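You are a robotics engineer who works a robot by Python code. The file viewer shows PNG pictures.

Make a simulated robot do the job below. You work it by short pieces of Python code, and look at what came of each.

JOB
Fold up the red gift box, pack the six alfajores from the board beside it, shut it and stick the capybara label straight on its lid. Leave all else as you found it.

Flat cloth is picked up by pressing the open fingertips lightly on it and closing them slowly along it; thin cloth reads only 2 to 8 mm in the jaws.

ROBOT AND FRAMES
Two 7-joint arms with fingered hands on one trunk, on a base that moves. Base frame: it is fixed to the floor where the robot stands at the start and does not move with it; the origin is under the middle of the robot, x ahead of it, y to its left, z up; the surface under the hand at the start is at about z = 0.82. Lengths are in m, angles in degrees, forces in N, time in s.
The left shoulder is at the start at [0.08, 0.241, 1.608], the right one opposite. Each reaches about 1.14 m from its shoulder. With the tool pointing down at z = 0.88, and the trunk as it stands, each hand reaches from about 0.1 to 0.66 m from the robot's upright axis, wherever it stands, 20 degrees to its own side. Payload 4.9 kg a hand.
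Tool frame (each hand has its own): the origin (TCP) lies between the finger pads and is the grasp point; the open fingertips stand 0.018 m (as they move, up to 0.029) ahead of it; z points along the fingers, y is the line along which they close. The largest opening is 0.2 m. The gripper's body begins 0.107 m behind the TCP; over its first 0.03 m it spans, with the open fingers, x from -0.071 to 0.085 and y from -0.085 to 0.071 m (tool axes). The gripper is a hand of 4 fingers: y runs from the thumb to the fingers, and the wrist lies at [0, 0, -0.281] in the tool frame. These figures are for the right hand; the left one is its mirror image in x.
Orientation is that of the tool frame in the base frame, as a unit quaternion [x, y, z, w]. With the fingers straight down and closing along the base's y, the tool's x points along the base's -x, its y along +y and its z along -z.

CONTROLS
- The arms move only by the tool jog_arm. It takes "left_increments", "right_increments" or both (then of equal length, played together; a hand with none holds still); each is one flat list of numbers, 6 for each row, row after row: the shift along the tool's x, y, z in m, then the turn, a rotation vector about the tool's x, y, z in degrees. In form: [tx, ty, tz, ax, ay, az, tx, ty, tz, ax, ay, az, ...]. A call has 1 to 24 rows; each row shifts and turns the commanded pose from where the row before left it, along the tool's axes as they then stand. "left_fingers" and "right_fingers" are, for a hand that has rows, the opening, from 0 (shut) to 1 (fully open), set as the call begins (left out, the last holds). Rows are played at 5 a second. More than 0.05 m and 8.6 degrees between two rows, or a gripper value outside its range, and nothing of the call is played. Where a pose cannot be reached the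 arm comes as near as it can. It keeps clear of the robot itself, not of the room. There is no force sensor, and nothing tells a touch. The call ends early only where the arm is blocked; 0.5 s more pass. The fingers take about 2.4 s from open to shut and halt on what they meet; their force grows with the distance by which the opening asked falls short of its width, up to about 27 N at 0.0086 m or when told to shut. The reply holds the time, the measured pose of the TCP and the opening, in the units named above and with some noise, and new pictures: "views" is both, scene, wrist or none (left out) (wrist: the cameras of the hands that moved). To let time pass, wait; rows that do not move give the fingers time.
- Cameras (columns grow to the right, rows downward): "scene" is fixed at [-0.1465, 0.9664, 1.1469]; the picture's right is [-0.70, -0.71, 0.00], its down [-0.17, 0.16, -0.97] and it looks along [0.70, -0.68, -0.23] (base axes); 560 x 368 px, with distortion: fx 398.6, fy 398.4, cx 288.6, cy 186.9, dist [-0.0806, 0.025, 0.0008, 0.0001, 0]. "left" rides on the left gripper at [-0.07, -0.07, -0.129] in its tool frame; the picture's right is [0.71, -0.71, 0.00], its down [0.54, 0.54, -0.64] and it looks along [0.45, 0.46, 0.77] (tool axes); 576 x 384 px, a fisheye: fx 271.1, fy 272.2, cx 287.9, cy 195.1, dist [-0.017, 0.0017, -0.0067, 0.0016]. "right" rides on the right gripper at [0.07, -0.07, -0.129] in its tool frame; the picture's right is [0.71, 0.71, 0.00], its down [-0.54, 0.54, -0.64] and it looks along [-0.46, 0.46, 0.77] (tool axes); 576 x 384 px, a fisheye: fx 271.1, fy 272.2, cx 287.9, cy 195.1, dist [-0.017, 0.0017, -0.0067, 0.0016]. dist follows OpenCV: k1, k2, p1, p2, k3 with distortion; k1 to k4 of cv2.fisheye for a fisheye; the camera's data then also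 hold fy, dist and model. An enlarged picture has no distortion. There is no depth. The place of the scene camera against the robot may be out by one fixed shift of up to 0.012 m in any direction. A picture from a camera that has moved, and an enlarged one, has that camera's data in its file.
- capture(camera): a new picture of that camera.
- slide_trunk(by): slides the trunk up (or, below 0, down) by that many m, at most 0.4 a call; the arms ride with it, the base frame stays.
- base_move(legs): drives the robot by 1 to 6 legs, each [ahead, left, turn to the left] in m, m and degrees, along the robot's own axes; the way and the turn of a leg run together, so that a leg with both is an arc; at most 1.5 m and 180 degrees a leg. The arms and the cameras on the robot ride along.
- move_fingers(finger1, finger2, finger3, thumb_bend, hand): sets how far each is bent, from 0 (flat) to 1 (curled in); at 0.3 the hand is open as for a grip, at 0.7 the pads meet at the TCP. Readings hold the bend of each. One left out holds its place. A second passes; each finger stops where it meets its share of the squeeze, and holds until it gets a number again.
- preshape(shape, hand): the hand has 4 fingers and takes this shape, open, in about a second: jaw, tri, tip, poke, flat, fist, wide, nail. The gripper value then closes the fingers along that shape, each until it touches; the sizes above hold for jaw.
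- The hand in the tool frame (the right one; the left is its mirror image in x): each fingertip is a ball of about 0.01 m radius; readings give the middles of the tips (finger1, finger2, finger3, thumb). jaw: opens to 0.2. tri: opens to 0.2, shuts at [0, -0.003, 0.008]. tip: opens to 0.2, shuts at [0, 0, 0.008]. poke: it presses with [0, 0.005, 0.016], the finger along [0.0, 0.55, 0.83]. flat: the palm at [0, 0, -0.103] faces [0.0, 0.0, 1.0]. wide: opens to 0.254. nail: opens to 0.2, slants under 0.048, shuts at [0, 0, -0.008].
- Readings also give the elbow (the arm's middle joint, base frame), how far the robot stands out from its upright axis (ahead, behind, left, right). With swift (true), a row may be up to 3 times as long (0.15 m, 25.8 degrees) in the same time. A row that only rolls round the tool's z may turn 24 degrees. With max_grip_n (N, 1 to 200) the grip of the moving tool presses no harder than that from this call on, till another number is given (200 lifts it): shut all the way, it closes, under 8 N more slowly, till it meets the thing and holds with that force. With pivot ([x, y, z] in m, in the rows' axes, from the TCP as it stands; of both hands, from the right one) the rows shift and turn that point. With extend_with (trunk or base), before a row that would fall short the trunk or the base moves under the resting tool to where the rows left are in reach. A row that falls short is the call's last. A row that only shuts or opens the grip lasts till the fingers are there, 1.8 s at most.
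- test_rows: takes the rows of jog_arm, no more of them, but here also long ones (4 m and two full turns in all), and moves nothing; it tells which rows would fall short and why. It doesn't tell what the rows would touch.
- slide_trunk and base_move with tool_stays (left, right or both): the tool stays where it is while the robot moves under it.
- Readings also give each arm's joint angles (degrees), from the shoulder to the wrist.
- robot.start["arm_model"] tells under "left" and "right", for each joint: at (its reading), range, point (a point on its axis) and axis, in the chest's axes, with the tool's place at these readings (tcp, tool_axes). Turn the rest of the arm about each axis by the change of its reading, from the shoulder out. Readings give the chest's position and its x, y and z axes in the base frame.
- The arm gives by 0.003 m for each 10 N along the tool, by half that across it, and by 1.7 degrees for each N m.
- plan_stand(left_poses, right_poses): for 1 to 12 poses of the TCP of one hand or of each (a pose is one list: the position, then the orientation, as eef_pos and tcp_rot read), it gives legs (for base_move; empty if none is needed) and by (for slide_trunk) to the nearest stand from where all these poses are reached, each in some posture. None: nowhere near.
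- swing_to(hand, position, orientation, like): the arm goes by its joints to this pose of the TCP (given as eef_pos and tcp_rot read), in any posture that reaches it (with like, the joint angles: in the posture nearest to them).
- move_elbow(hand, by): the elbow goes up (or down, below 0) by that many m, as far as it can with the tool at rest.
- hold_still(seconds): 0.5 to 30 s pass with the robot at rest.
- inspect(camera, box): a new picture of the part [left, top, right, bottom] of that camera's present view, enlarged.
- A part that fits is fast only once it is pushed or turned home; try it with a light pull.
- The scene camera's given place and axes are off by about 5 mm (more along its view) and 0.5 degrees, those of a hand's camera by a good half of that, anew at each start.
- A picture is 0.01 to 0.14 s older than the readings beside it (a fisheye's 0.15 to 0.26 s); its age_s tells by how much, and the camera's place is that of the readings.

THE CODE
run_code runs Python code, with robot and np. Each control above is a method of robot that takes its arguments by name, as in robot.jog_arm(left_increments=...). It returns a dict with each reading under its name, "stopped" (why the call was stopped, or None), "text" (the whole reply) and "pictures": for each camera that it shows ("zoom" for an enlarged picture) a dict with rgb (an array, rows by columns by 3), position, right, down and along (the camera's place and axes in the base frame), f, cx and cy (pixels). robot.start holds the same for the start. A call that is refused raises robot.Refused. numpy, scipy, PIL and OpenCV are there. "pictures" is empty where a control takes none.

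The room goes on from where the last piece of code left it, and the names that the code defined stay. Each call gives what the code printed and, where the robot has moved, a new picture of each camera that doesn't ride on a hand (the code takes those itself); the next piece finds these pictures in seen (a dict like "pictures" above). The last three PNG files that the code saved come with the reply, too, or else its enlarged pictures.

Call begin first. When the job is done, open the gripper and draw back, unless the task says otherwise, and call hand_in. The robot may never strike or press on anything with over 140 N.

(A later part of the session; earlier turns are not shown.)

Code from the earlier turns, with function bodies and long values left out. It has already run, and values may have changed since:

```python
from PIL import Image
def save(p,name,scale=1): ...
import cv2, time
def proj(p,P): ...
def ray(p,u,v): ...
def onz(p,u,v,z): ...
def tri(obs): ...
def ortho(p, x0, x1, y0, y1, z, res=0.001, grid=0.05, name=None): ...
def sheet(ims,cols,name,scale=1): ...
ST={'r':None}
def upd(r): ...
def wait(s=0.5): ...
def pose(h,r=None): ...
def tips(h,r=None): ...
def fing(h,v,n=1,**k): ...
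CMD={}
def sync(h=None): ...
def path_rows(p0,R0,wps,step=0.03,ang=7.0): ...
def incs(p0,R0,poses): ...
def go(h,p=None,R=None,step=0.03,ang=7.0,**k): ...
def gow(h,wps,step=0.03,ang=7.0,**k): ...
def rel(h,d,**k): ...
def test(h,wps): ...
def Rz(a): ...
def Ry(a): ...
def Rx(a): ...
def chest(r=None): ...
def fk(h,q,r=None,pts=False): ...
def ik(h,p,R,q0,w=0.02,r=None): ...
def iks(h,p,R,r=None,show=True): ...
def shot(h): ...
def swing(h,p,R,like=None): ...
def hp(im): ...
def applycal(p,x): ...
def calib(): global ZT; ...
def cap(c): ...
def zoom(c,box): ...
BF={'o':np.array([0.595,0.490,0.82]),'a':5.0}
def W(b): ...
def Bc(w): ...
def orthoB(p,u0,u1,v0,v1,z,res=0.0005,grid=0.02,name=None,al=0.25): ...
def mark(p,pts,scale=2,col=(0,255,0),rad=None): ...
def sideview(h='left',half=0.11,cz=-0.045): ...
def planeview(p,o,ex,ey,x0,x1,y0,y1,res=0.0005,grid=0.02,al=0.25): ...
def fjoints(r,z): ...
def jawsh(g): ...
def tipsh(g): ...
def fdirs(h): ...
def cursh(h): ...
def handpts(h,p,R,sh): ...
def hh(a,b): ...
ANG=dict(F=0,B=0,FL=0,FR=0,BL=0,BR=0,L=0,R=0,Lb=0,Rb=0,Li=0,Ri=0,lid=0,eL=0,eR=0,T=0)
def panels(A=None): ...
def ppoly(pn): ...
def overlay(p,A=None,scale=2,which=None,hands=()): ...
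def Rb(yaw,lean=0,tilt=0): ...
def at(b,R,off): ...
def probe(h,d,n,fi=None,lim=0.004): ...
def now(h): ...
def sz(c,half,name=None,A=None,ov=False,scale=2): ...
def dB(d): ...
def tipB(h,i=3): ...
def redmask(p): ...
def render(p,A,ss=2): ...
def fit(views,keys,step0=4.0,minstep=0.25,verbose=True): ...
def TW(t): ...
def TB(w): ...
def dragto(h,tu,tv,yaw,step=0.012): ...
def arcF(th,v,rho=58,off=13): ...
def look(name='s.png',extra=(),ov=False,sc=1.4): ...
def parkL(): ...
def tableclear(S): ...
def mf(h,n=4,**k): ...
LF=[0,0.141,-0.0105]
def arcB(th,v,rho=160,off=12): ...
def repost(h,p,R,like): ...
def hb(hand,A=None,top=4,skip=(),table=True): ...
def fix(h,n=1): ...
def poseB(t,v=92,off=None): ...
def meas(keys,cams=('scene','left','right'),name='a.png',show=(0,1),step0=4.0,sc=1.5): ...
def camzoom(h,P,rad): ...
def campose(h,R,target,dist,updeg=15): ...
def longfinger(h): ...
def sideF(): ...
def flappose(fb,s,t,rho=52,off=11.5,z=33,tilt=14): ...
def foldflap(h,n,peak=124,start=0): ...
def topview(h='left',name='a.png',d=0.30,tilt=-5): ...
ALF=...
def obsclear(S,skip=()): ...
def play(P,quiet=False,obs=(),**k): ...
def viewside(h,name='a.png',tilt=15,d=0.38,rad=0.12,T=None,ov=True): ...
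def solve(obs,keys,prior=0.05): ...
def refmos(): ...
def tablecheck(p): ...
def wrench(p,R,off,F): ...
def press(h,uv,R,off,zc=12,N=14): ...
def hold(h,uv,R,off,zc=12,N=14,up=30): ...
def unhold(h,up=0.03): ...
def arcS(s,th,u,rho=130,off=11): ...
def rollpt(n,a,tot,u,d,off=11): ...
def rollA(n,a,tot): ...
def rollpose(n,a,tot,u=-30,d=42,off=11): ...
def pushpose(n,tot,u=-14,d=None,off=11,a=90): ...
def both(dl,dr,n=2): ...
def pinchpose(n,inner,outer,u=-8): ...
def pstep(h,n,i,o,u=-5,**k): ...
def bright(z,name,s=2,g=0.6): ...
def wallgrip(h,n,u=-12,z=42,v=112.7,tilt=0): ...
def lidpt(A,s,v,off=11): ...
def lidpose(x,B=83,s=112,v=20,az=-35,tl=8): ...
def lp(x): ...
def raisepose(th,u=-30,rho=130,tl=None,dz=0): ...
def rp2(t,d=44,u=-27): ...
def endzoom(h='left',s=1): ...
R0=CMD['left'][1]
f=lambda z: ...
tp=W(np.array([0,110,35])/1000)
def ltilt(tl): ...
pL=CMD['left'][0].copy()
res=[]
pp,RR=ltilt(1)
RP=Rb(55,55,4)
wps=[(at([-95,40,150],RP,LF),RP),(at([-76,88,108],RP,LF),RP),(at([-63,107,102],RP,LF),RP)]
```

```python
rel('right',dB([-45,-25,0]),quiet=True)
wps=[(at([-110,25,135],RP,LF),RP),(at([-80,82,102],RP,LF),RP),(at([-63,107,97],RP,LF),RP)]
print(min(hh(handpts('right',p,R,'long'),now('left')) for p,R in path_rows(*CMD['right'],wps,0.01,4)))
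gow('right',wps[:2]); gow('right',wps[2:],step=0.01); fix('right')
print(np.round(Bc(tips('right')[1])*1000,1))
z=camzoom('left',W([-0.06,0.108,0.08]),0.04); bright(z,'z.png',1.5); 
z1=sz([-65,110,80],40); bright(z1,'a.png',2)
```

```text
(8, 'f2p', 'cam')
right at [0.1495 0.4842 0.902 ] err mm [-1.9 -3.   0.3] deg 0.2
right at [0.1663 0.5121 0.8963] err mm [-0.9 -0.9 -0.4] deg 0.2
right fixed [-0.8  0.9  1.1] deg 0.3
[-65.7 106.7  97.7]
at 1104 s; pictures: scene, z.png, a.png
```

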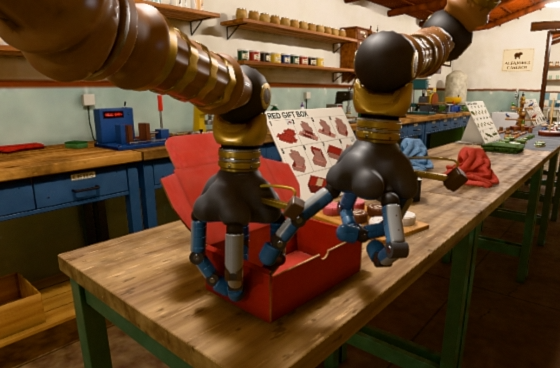

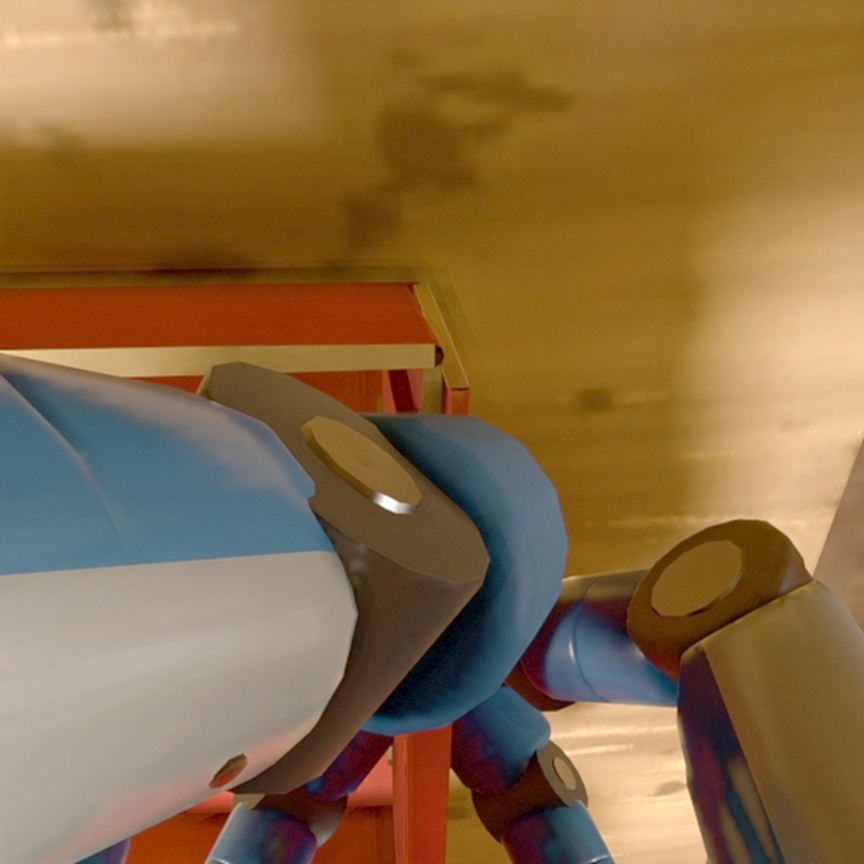

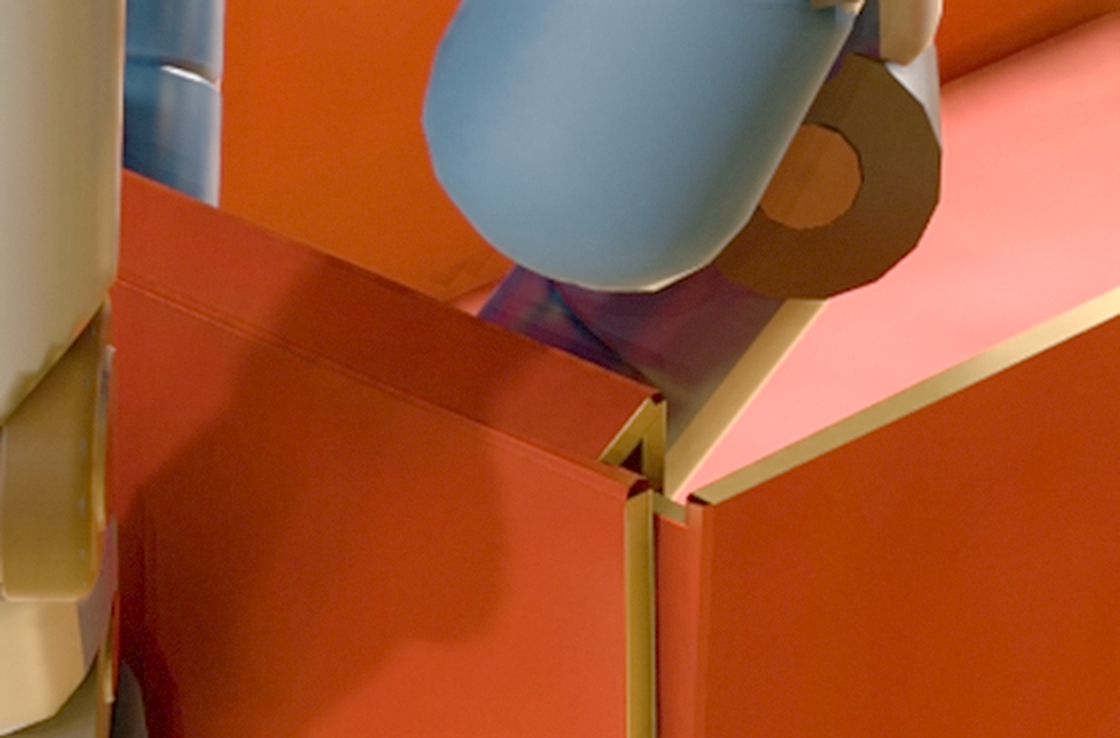

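```python
E=[]
p0=at([-62,107,89],RP,LF); go('right',p0,RP,step=0.003,allow='all',quiet=True)
for N in (8,16):
    go('right',*wrench(at([-62,107,87],RP,LF),RP,LF,[0,0,-N]),step=0.002,ang=1.0,allow='all',chk=False,quiet=True); wait(.5)
    pp,RR=pose('right'); print(N,np.round(Bc(tips('right')[1])*1000,1),'lag',np.round((pp-CMD['right'][0])*1000,1),'deg %.1f'%np.degrees((RR*CMD['right'][1].inv()).magnitude()),ST['r']['right_fingertips'][1])
    E.append(f(sz([-65,110,80],30)))
Image.fromarray(np.hstack(E)).save('a.png')
```

```text
8 [-62.7 108.1  86.9] lag [-0.1  1.3  2.5] deg 2.0 [0.0, 0.1404, -0.0102]
16 [-62.9 110.4  86.1] lag [-1.1  1.8  4.3] deg 3.1 [0.0004, 0.142, -0.0117]
at 1108 s; pictures: scene, a.png
```

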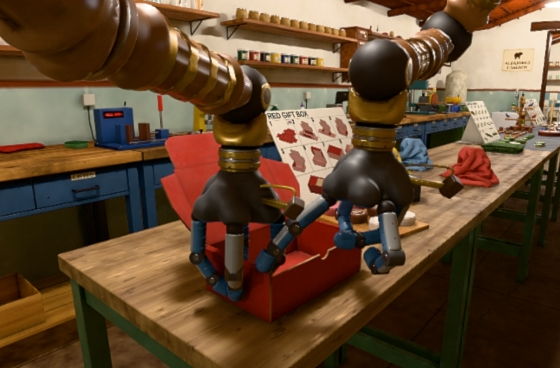

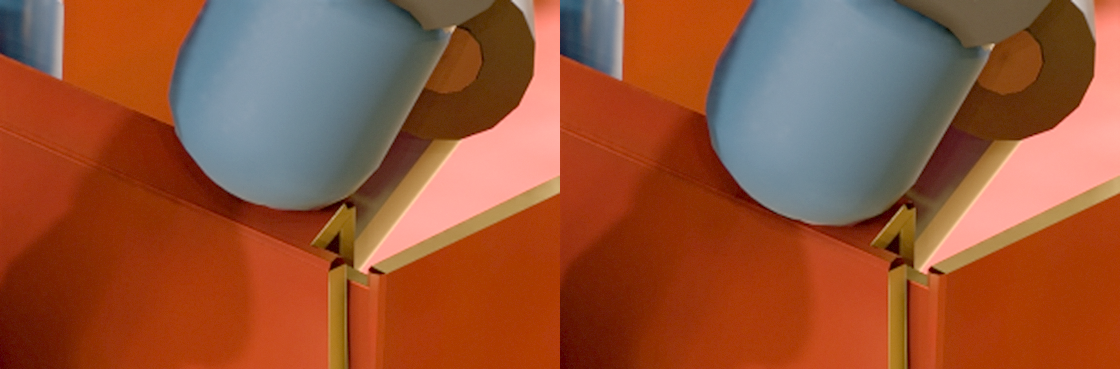

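```python
E=[]
go('right',*wrench(at([-62,104.5,87],RP,LF),RP,LF,[0,0,-20]),step=0.002,ang=1.0,allow='all',chk=False,quiet=True); wait(.5)
for N in (14,7,4):
    fing('left',0.0,4,max_grip_n=N); wait(.5)
    pp,RR=pose('right'); print(N,np.round(Bc(tips('right')[1])*1000,1),'lag',np.round((pp-CMD['right'][0])*1000,1),'deg %.1f'%np.degrees((RR*CMD['right'][1].inv()).magnitude()), np.round(Bc(tips('left'))*1000,1).tolist())
    E.append(f(sz([-65,110,80],30)))
Image.fromarray(np.hstack(E)).save('a.png')
```

```text
14 [-62.2 109.3  83.9] lag [-2.3  3.1  4.7] deg 3.6 [[-6.8, 97.2, 31.9], [9.0, 96.4, 32.7], [9.1, 122.1, 32.9], [-12.8, 122.0, 30.7]]
7 [-62.8 110.4  83.2] lag [-0.6  2.7  3.7] deg 3.4 [[-9.3, 97.8, 30.3], [10.6, 98.2, 29.5], [12.2, 123.4, 31.5], [-12.1, 125.1, 30.0]]
4 [-61.3 108.   83.1] lag [-2.7  1.3  3.7] deg 3.2 [[-12.3, 97.2, 27.2], [14.9, 96.6, 26.8], [13.7, 125.4, 28.3], [-14.1, 125.9, 28.8]]
at 1115 s; pictures: scene, a.png
```

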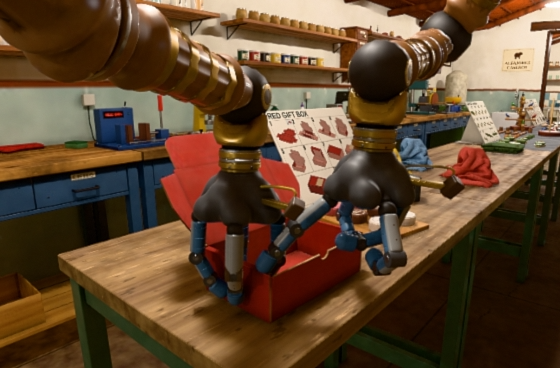

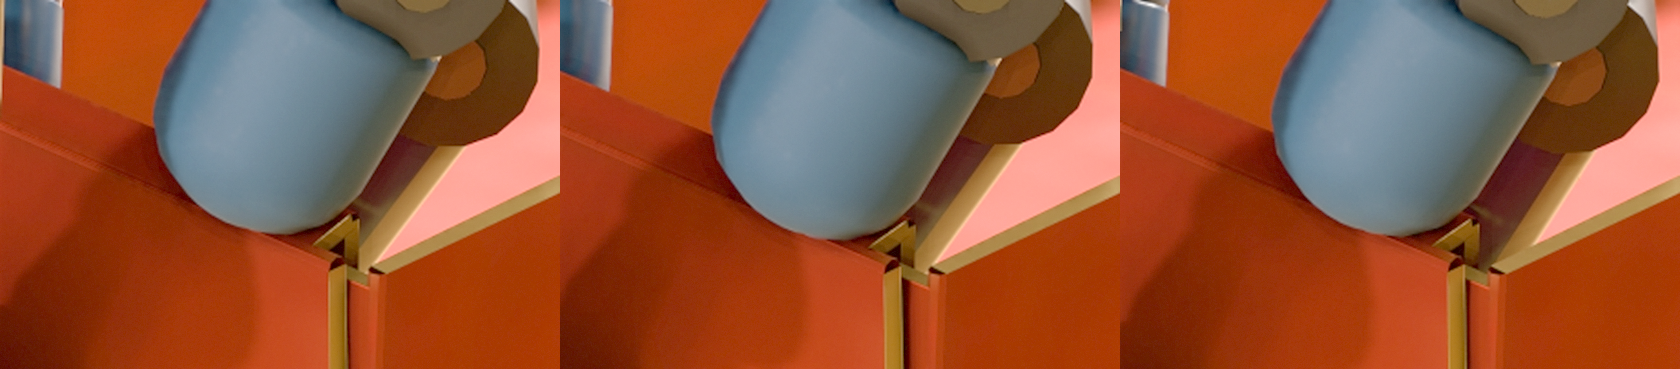

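```python
E=[]
for N,v in ((18,102),(24,100.5)):
    go('right',*wrench(at([-62,v,83],RP,LF),RP,LF,[0,0,-N]),step=0.002,ang=1.0,allow='all',chk=False,quiet=True); wait(.5)
    pp,RR=pose('right'); print(N,np.round(Bc(tips('right')[1])*1000,1),'lag',np.round((pp-CMD['right'][0])*1000,1),'deg %.1f'%np.degrees((RR*CMD['right'][1].inv()).magnitude()))
    E.append(f(sz([-65,110,80],30)))
Image.fromarray(np.hstack(E)).save('a.png')
```

```text
18 [-61.9 108.1  85. ] lag [-1.1  1.3  6.6] deg 3.4
!! right err [-0.0018  0.0047  0.0074] 4.278987803183659 time: 1118.2
left_eef_pos: [0.3046, 0.6392, 0.8537]
left_tcp_rot: [0.914, 0.404, 0.013, -0.029]
left_finger_gap: 0.0267
left_shape: jaw
left_bend: [0.67, 0.67, 0.67, 0.65]
left_fingertips: [[-0.0193, 0.0016, 0.0055], [-0.0004, 0.0213, 0.006], [0.0187, -0.0011, 0.0061], [0.0001, -0.0193, 0.0057]]
left_joint angles: [51.9, 50.4, -119.1, 104.4, 41.6, -81.5, 21.3]
left_elbow: [0.0969, 0.9597, 1.2482]

Traceback (most recent call last):
  File "code73", line 23, in play
    return _play3(P,quiet,**k)
  File "code52", line 13, in play
    return _play2(P,quiet,**k)
  File "code51", line 13, in play
    return _play(P,quiet,**k)
  File "code7", line 37, in play
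    raise RuntimeError('move fell short')
RuntimeError: move fell short
at 1118 s; pictures: scene, 1439_zoom.png
```

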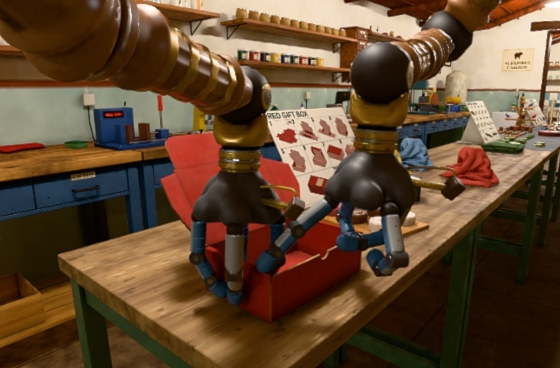

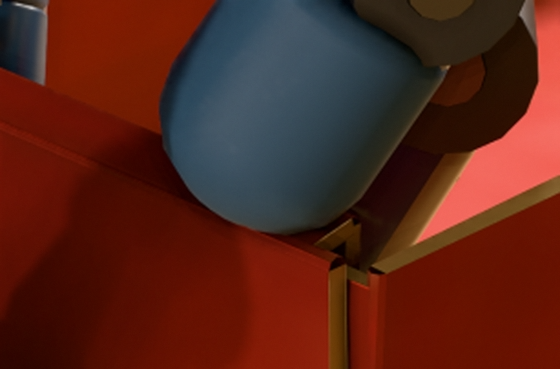

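```python
upd(robot.hold_still(seconds=0.5)); pp,RR=pose('right'); print(np.round(Bc(tips('right')[1])*1000,1),'lag',np.round((pp-CMD['right'][0])*1000,1),'deg %.1f'%np.degrees((RR*CMD['right'][1].inv()).magnitude()))
E=[f(sz([-65,110,80],30))]
fing('left',0.3,5,max_grip_n=200); wait(1)
print(np.round(Bc(tips('left'))*1000,1).tolist())
E.append(f(sz([-65,110,80],30)))
Image.fromarray(np.hstack(E)).save('a.png')
z=camzoom('right',W([0,0.108,0.01]),0.07); bright(z,'z.png',1.5)
```

```text
[-61.  108.6  84. ] lag [ 3.3 -3.4 -0.5] deg 1.1
[[-28.6, 84.8, 23.6], [27.8, 84.2, 23.5], [28.4, 140.3, 27.1], [-28.6, 140.8, 27.4]]
at 1122 s; pictures: scene, a.png, z.png
```

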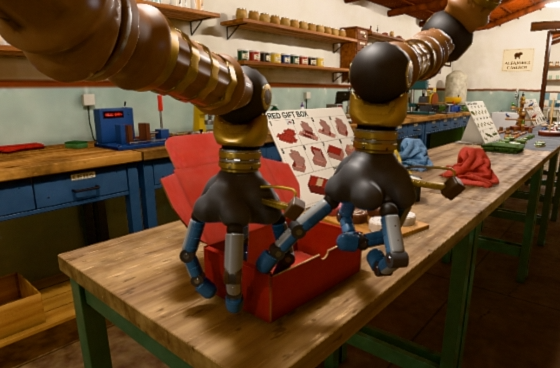

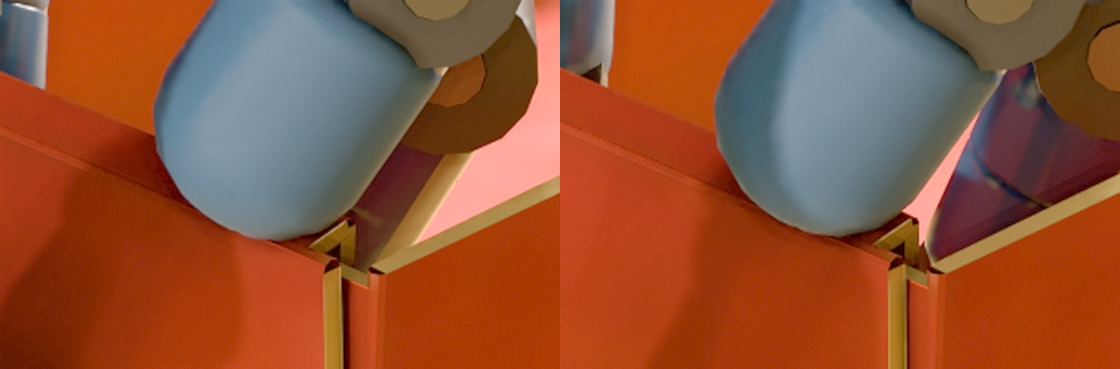

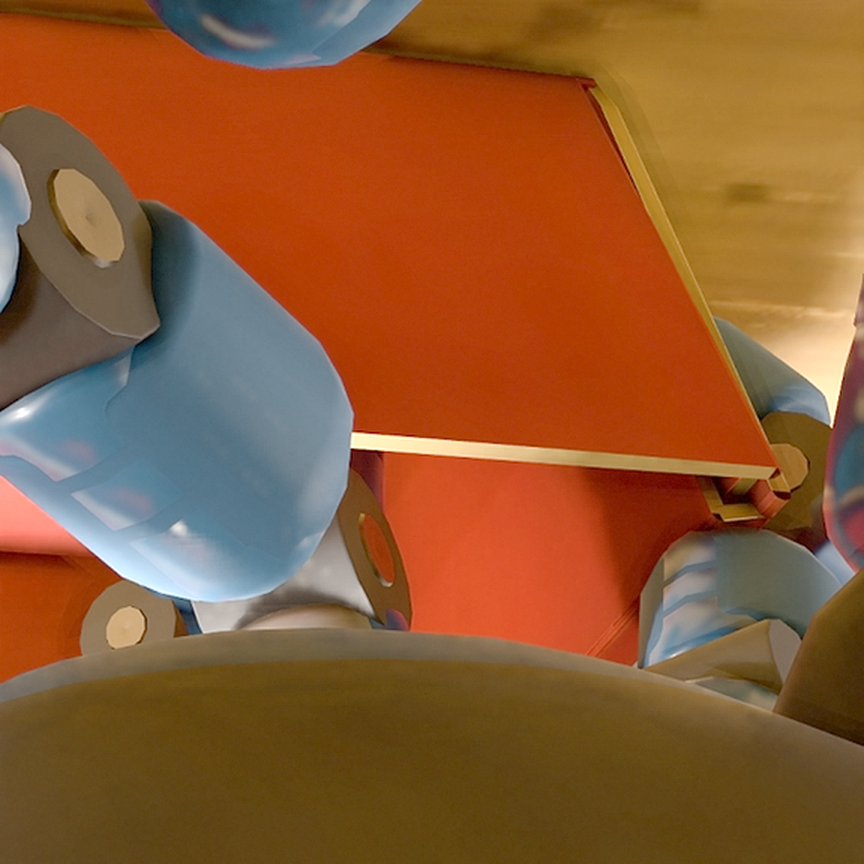

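```python
r=upd(robot.jog_arm(right_increments=incs(*CMD['right'],[(CMD['right'][0]+[0,0,0.006*k],CMD['right'][1]) for k in (1,2,3,4)]))); wait(.5); sync('right')
print(np.round(Bc(tips('right')[1])*1000,1))
gow('right',[(at([-80,82,104],RP,LF),RP),(at([-115,10,135],RP,LF),RP),(at([-90,-60,170],RP,LF),RP)],allow='all')
bright(zoom('left',[200,25,400,305]),'z.png'); bright(sz([-65,110,80],30),'a.png')
```

```text
[-60.3 102.4  84.5]
right at [0.1509 0.3435 0.9695] err mm [ 2.6 -1.4 -0.2] deg 0.5
at 1127 s; pictures: scene, z.png, a.png
```

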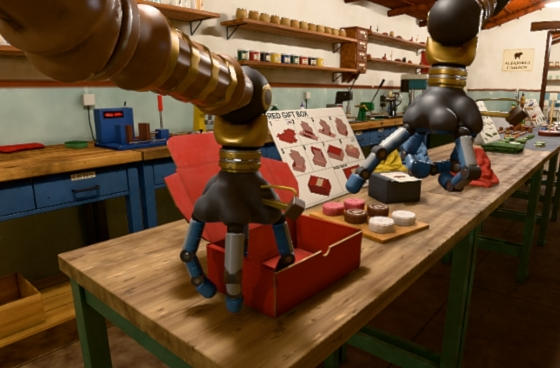

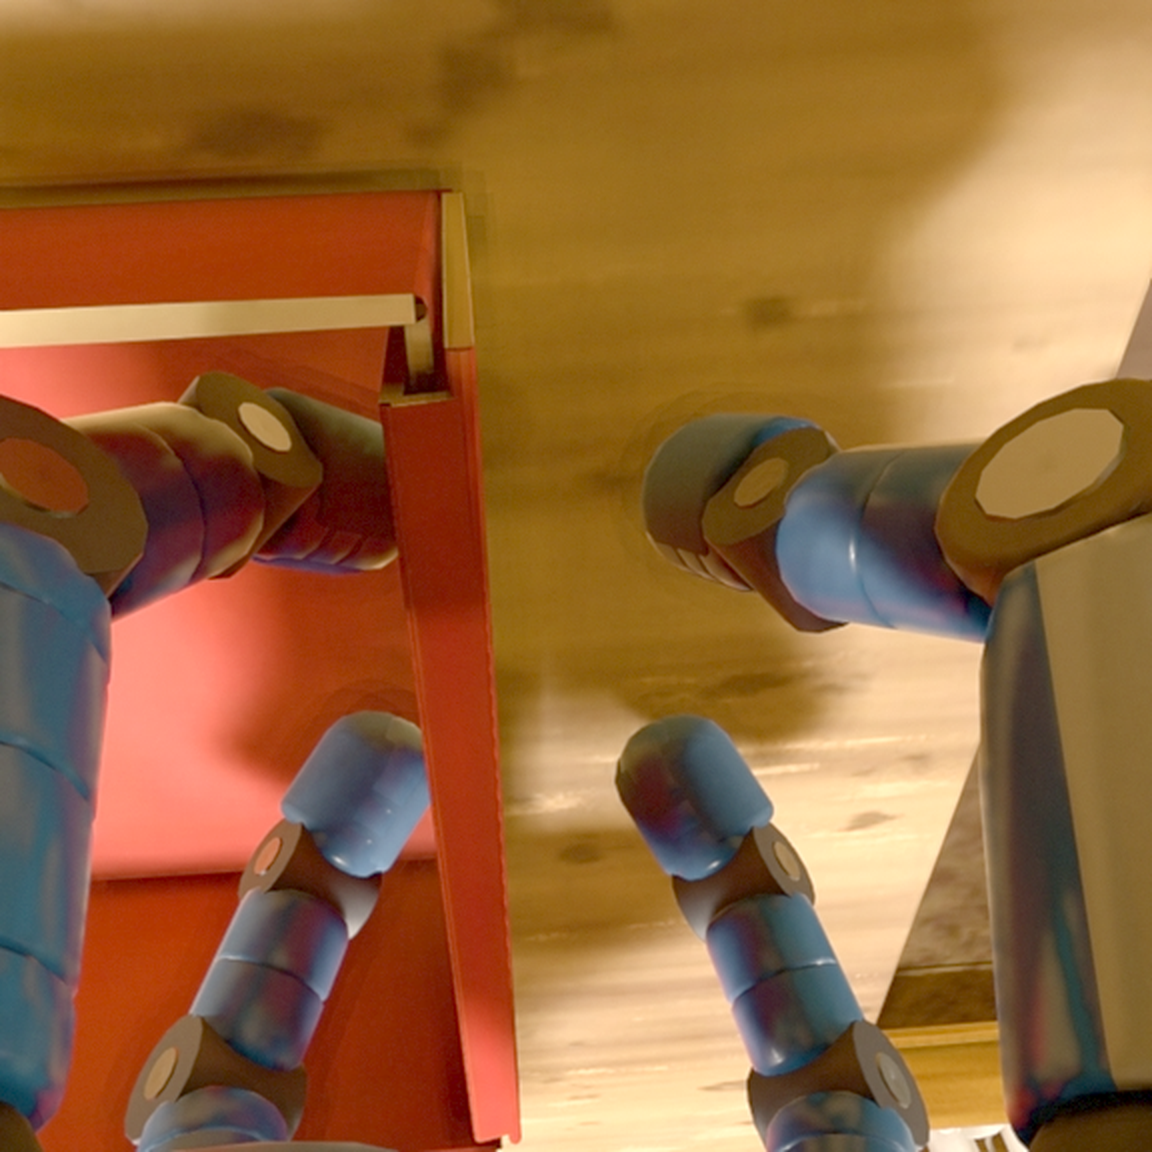

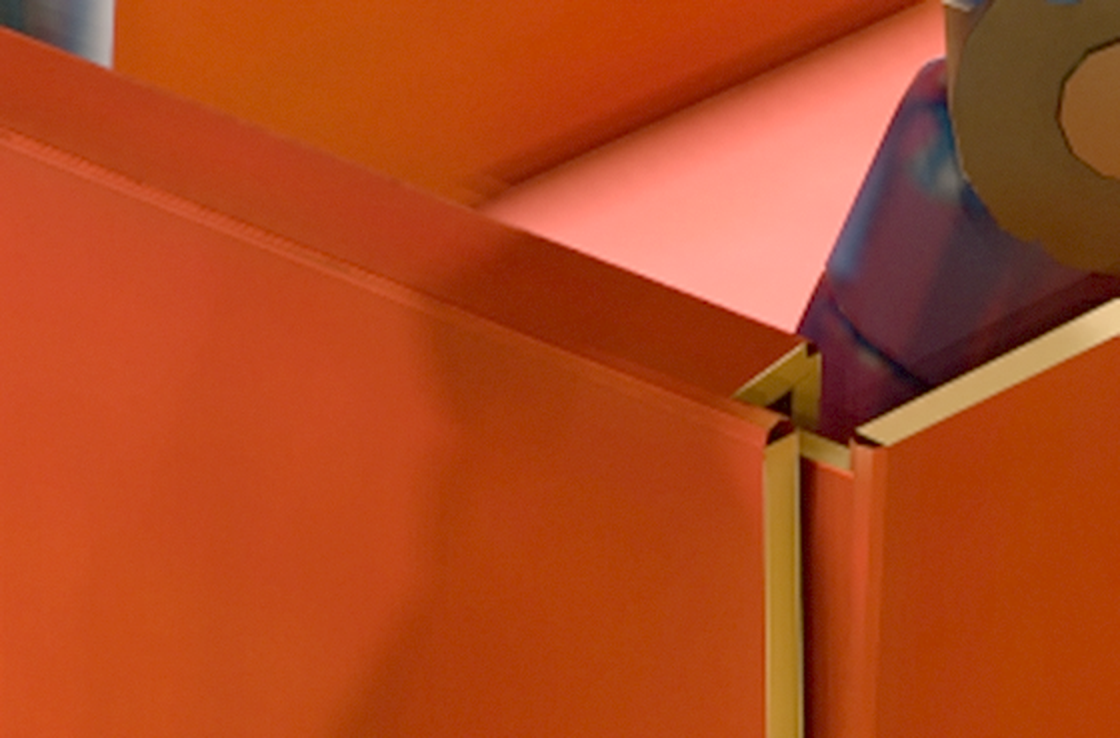

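```python
rel('left',dB([0,-8,0]),allow='all',quiet=True); rel('left',[0,0,0.09],step=0.015,allow='all')
ANG.update(L=90,Lb=78,Li=102); BF['o']=BF['o']+dB([0,-10,0])
fing('left',1.0,2)
RV=Rb(-45,90,20); T=W([0,0.108,0.01]); pv=campose('left',RV,T,0.33,8); print(np.round(Bc(pv)*1000),hb(handpts('left',pv,RV,jawsh(0.2))),hh(handpts('left',pv,RV,jawsh(0.2)),now('right')))
zs=sz([0,0,70],220,'s.png',ov=True)
```

```text
left at [0.3063 0.6298 0.9434] err mm [0.3 1.6 0.4] deg 0.2
[-77.  56. 152.] [(74, 'F', 'f1t'), (79, 'B', 'f2t'), (79, 'lid', 'f2t'), (80, 'eL', 'f3t')] (33, 'f1p', 'f2d')
at 1131 s; pictures: scene, s.png
```

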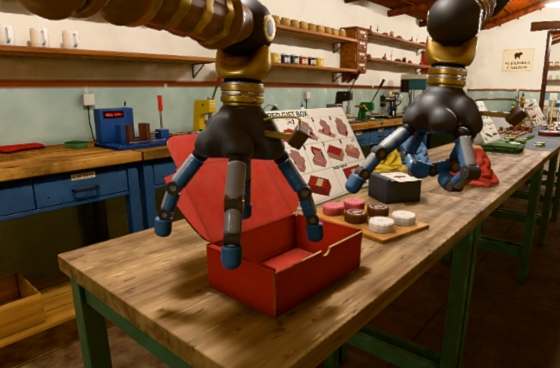

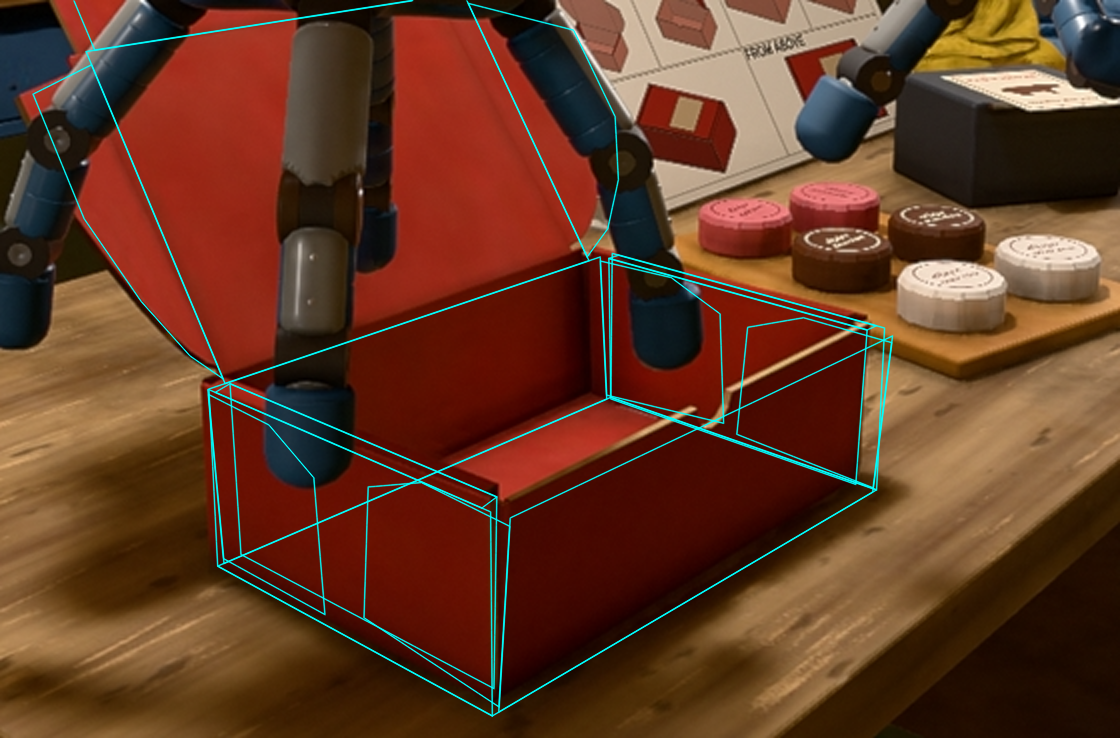

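```python
go('right',W([-0.06,-0.27,0.20]),Rb(45,0,0)); upd(robot.preshape(shape='jaw',hand='right')); 
RV=Rb(-45,0,8); pv=campose('left',RV,W([0,0.0,0.03]),0.30,14); print(np.round(Bc(pv)*1000))
go('left',pv,RV); wait(.7)
zl=camzoom('left',W([0,0,0.04]),0.15); zs=sz([0,0,70],200)
Image.fromarray(overlay(zl,None,2)).save('l.png'); Image.fromarray(overlay(zs,None,2)).save('s.png')
```

```text
right at [0.2641 0.2456 1.0181] err mm [ 0.5  0.6 -1.9] deg 0.5
[-53.   0. 165.]
left at [0.2603 0.5167 0.9865] err mm [2.6 1.6 1.9] deg 0.2
at 1137 s; pictures: scene, l.png, s.png
```

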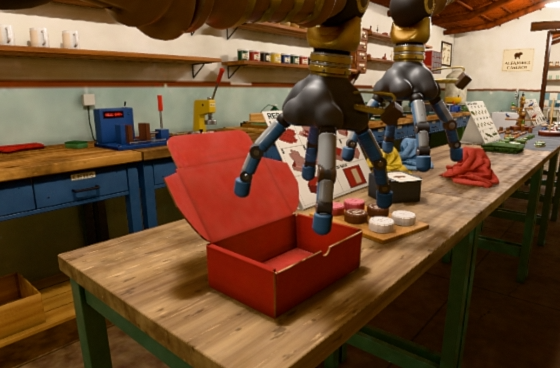

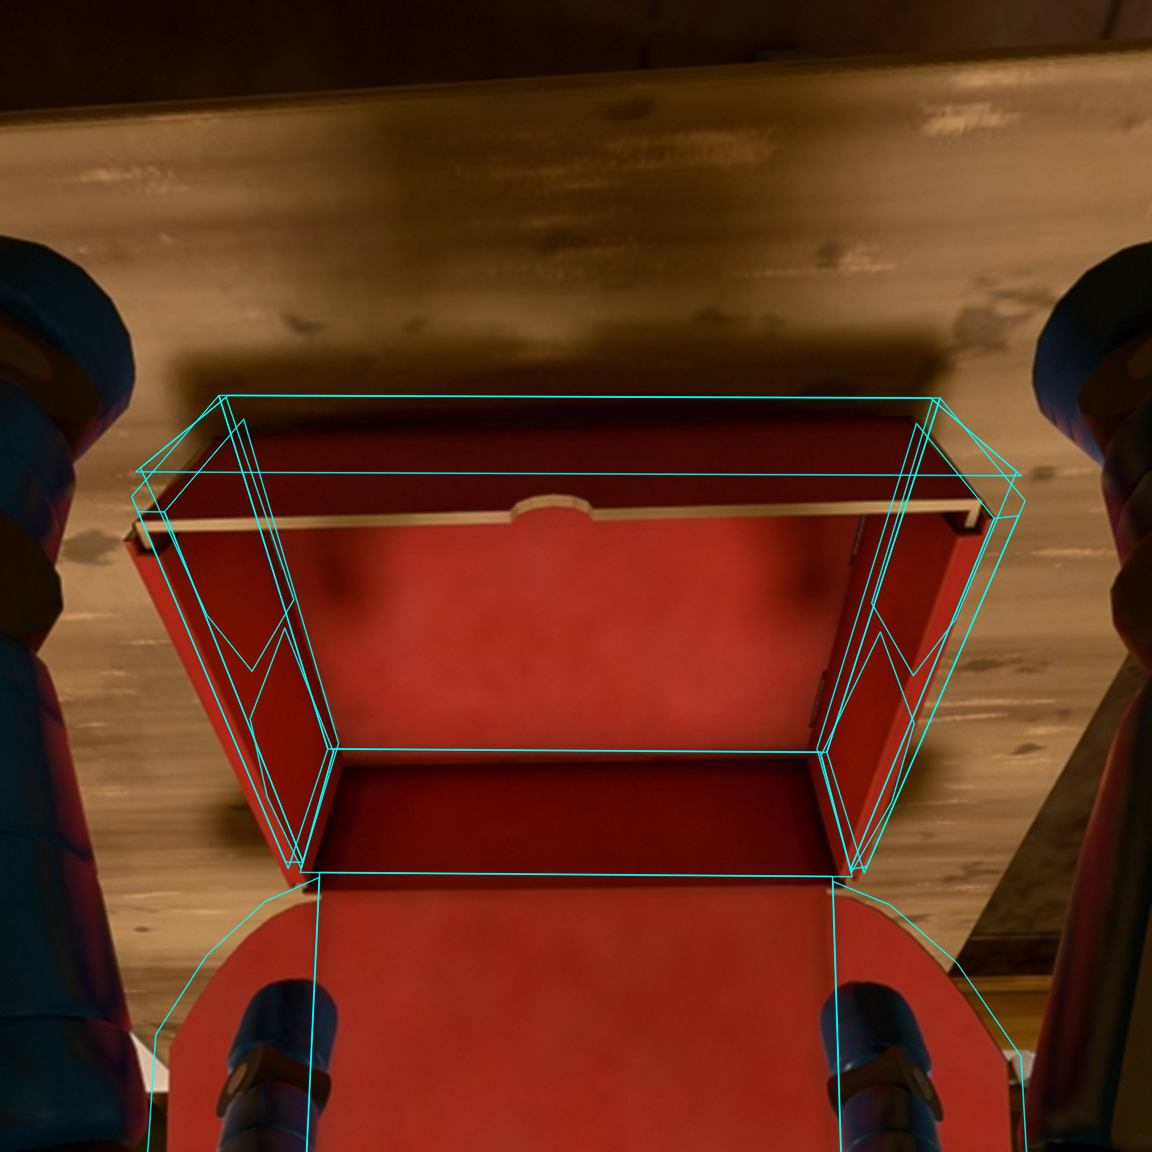

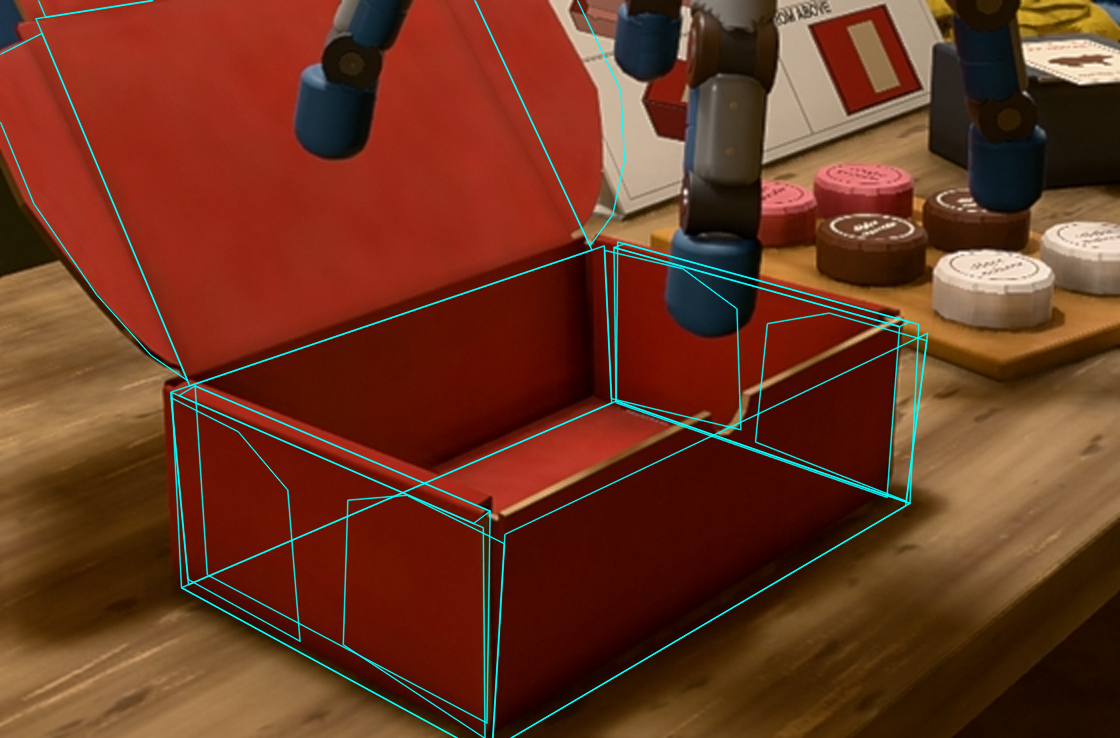

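```python
obs=[(zl,2,'F',(-147,-113),(137,526)),(zl,2,'F',(-147,113),(980,504)),(zl,2,'R',(-76.5,-190),(128,541)),(zl,2,'L',(-76.5,190),(991,516)),(zl,2,'B',(146,-113),(303,888)),(zl,2,'floor',(-76,116),(918,415)),
(zs,2,'F',(-147,113),(503,515)),(zs,2,'F',(-147,-113),(900,320)),(zs,2,'L',(76.5,190),(168,385)),(zs,2,'floor',(76.5,116),(174,570))]
solve(obs,['u','v','a','F','B','L','R'])
Image.fromarray(overlay(zl,None,2)).save('l.png')
E=[cv2.resize(f(camzoom('left',W([u,v,0.003]),0.035)),(500,500)) for u,v in ((-0.03,-0.108),(-0.03,0.108),(0.04,-0.108),(0.04,0.108))]
Image.fromarray(np.vstack([np.hstack(E[:2]),np.hstack(E[2:])])).save('b.png')
```

```text
box [0.3198 0.514  0.82  ] yaw 4.60 {'F': 87.0, 'B': 87.7, 'L': 90.8, 'R': 90.9} res [-3, 2, 3, 2, 0, -1, -1, 2, -1, 0, -4, -2, -2, 3, 3, -1, -3, -3, -1, 9]
at 1137 s; pictures: l.png, b.png
```

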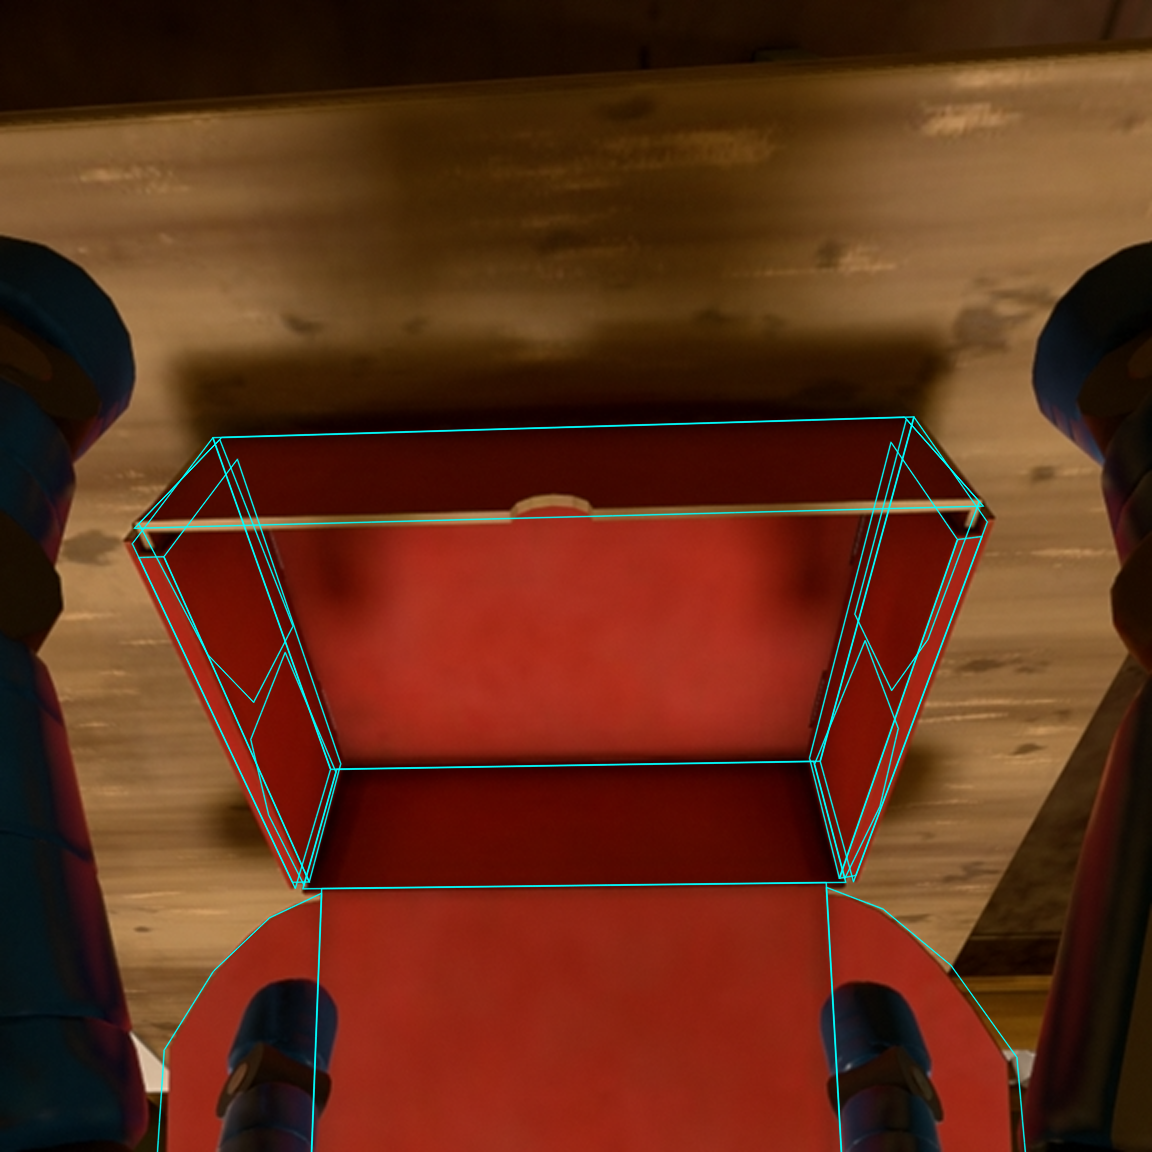

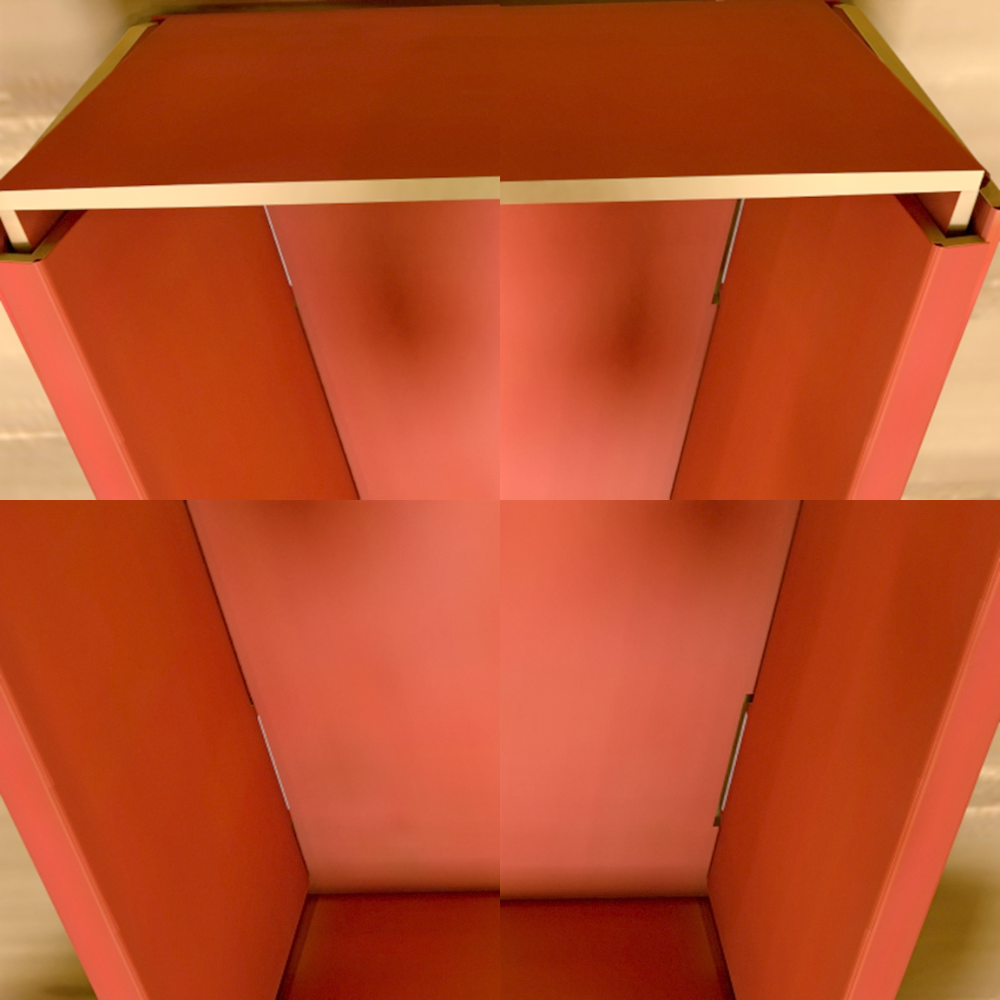

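```python
E=[]
def handzoom(h):
    c=Bc(pose(h)[0]+[0,0,0.05])*1000; return cv2.resize(sz(c,150)['rgb'],(420,277))
for shp in ('flat','tri'):
    upd(robot.preshape(shape=shp,hand='left')); wait(1.5)
    print(shp,ST['r']['left_fingertips'],ST['r']['left_bend'],ST['r']['left_finger_gap']); E.append(handzoom('left'))
    for g in (0.6,0.3):
        fing('left',g,6); wait(.6); print(' ',g,ST['r']['left_fingertips'],ST['r']['left_bend'],ST['r']['left_finger_gap']); E.append(handzoom('left'))
Image.fromarray(np.vstack([np.hstack(E[:3]),np.hstack(E[3:])])).save('a.png')
```

```text
flat [[-0.0326, 0.005, 0.0196], [0.0008, 0.0359, 0.0191], [0.0326, 0.0039, 0.0183], [-0.0001, 0.0274, -0.0098]] [0.57, 0.56, 0.57, 0.77] 0.0
  0.6 [[-0.0326, 0.005, 0.0196], [0.0016, 0.0362, 0.0191], [0.0326, 0.0039, 0.0183], [-0.0001, 0.0274, -0.0098]] [0.57, 0.56, 0.57, 0.77] 0.0
  0.3 [[-0.0326, 0.005, 0.0196], [0.0016, 0.0362, 0.0191], [0.0326, 0.0039, 0.0183], [-0.0001, 0.0274, -0.0098]] [0.57, 0.56, 0.57, 0.77] 0.0
tri [[-0.1086, -0.0004, 0.0076], [0.0006, 0.1093, 0.0094], [0.1107, 0.0009, 0.0083], [0.0003, -0.11, 0.0076]] [0.3, 0.3, 0.3, 0.3] 0.1994
  0.6 [[-0.0687, 0.0002, 0.008], [-0.0002, 0.0701, 0.0078], [0.0688, 0.0009, 0.0083], [0.0003, -0.0701, 0.0075]] [0.46, 0.46, 0.46, 0.46] 0.1199
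  0.3 [[-0.0395, -0.0002, 0.0083], [0.0003, 0.0398, 0.0081], [0.0399, -0.0004, 0.0081], [0.001, -0.0401, 0.0086]] [0.58, 0.58, 0.58, 0.58] 0.0601
at 1162 s; pictures: scene, a.png
```

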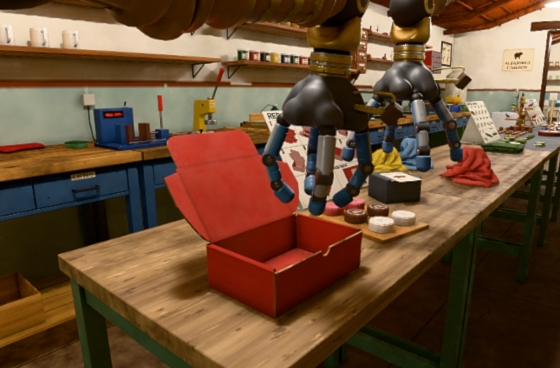

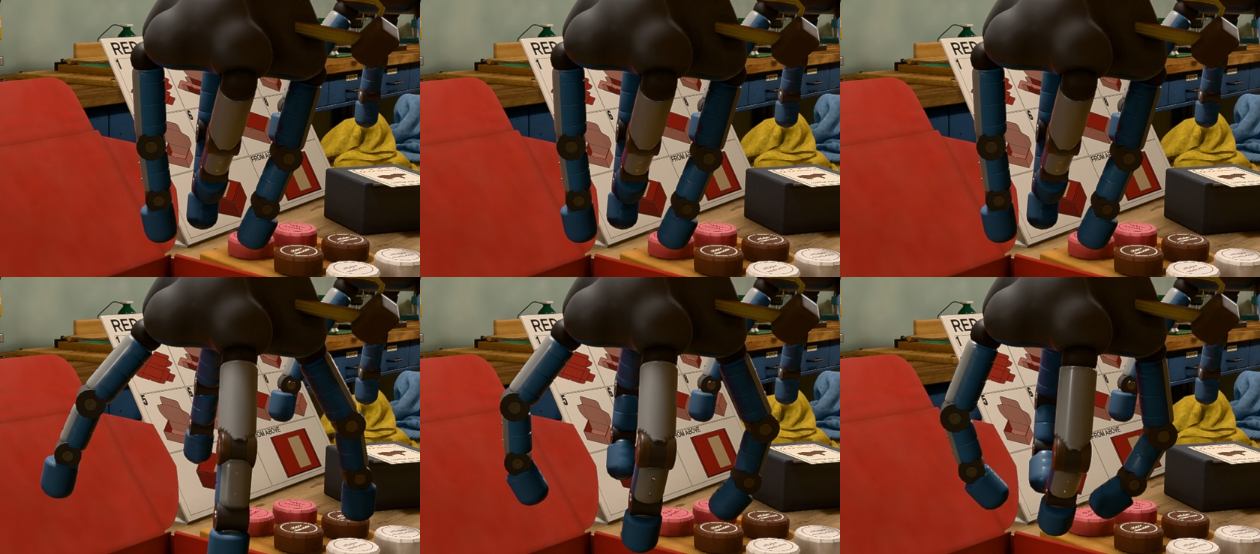

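```python
upd(robot.preshape(shape='jaw',hand='left'))
def disc_clear(H,discs):
    S,L=H; P=Bc(S[:,:3])*1000; best=(99,'')
    for (u,v) in discs:
        dr=np.maximum(0,np.hypot(P[:,0]-u,P[:,1]-v)-27.5); dz=np.maximum(0,P[:,2]-31); d=np.hypot(dr,dz)-S[:,3]*1000; i=d.argmin()
        if d[i]<best[0]: best=(round(d[i],1),L[i])
    return best
def placepose(u,v,yaw,lean,tl,hg=17,t0=0):
    """disc centre over (u,v); fingers tipped by tl toward azimuth lean; the disc itself is tilted by tl-t0; hg = grip height over the disc's base"""
    td=np.radians(tl-t0); R=Rb(yaw,lean,tl); zc=3+27.5*np.sin(td)+hg*np.cos(td)
    return at([u,v,zc],R,[0,0,0.008]),R
def search(u,v,discs,h='right',g=0.061):
    out=[]
    for tl in range(0,36,3):
        best=None
        for lean in range(0,360,15):
            for yaw in (35,45,55):
                H=handpts(h,*placepose(u,v,yaw,lean,tl),jawsh(g)); w=hb(H,None,1,skip=('floor','FL','FR','BL','BR','L','R'),table=False)[0]; d=disc_clear(H,discs)
                sc=min(w[0],d[0]+2)
                if best is None or sc>best[0]: best=(sc,tl,lean,yaw,w,d)
            if tl==0: break
        if best[0]>=0: return best
        out.append(best)
    return max(out)
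TG=[(36,64),(36,-64),(36,0),(-26,64),(-26,-64),(-26,0)]
for k,(u,v) in enumerate(TG): print((u,v),search(u,v,TG[:k]))
```

```text
(36, 64) (-4, 33, 45, 45, (-4, 'B', 'f3d'), (99, ''))
(36, -64) (-4, 33, 315, 45, (-4, 'B', 'f2d'), (np.float64(46.5), 'f2m'))
(36, 0) (0, 24, 0, 45, (0, 'B', 'f2d'), (np.float64(4.8), 'f1d'))
(-26, 64) (np.float64(-4.1), 24, 105, 55, (-4, 'F', 'f1m'), (np.float64(-6.1), 'f3d'))
(-26, -64) (np.float64(-4.1), 24, 255, 35, (-4, 'F', 'f4m'), (np.float64(-6.1), 'f2d'))
(-26, 0) (np.float64(-0.20000000000000018), 9, 180, 45, (0, 'F', 'f4m'), (np.float64(-2.2), 'f3d'))
at 1163 s; pictures: scene
```

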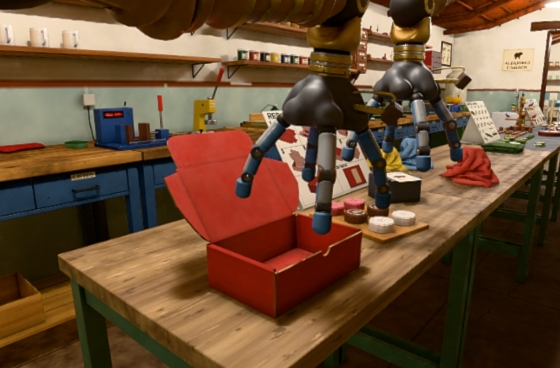

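```python
go('left',W([-0.12,0.16,0.20]),Rb(-20,-20,-10)); longfinger('left')
RV=Rz(-4.6-8)*Rb(45,0,8); pv=campose('right',RV,np.array([0.39,0.165,0.859]),0.27,16); print(pv)
go('right',pv,RV); wait(.7)
zr=camzoom('right',np.array([0.39,0.165,0.859]),0.14); save(zr,'r.png',1.5)
ortho(zr,0.26,0.53,0.07,0.26,0.859,res=0.00025,grid=0.02,name='o.png')
print(ALF)
```

```text
left at [0.187  0.6681 1.0216] err mm [-0.4  4.2  1.6] deg 0.5
left 4 [0.75, 0.24, 0.75, 0.82] [[-0.0337, 0.0007, -0.0385], [0.0003, 0.1188, -0.0027], [0.0339, 0.0008, -0.0387], [-0.0004, -0.0001, 0.0085]]
left 2 [0.75, 0.02, 0.75, 1.0] [[-0.0337, 0.0007, -0.0385], [-0.0002, 0.1402, -0.0099], [0.0339, 0.0008, -0.0387], [-0.0001, 0.0343, -0.0487]]
[0.3623 0.1689 0.9739]
right at [0.3627 0.1667 0.9725] err mm [ 0.4 -2.2 -1.4] deg 0.4
{'A': [0.3108, 0.1338], 'B': [0.3202, 0.2134], 'C': [0.3885, 0.1231], 'D': [0.3984, 0.1991], 'E': [0.4622, 0.1217], 'F': [0.4786, 0.1923]}
at 1178 s; pictures: scene, r.png, o.png
```

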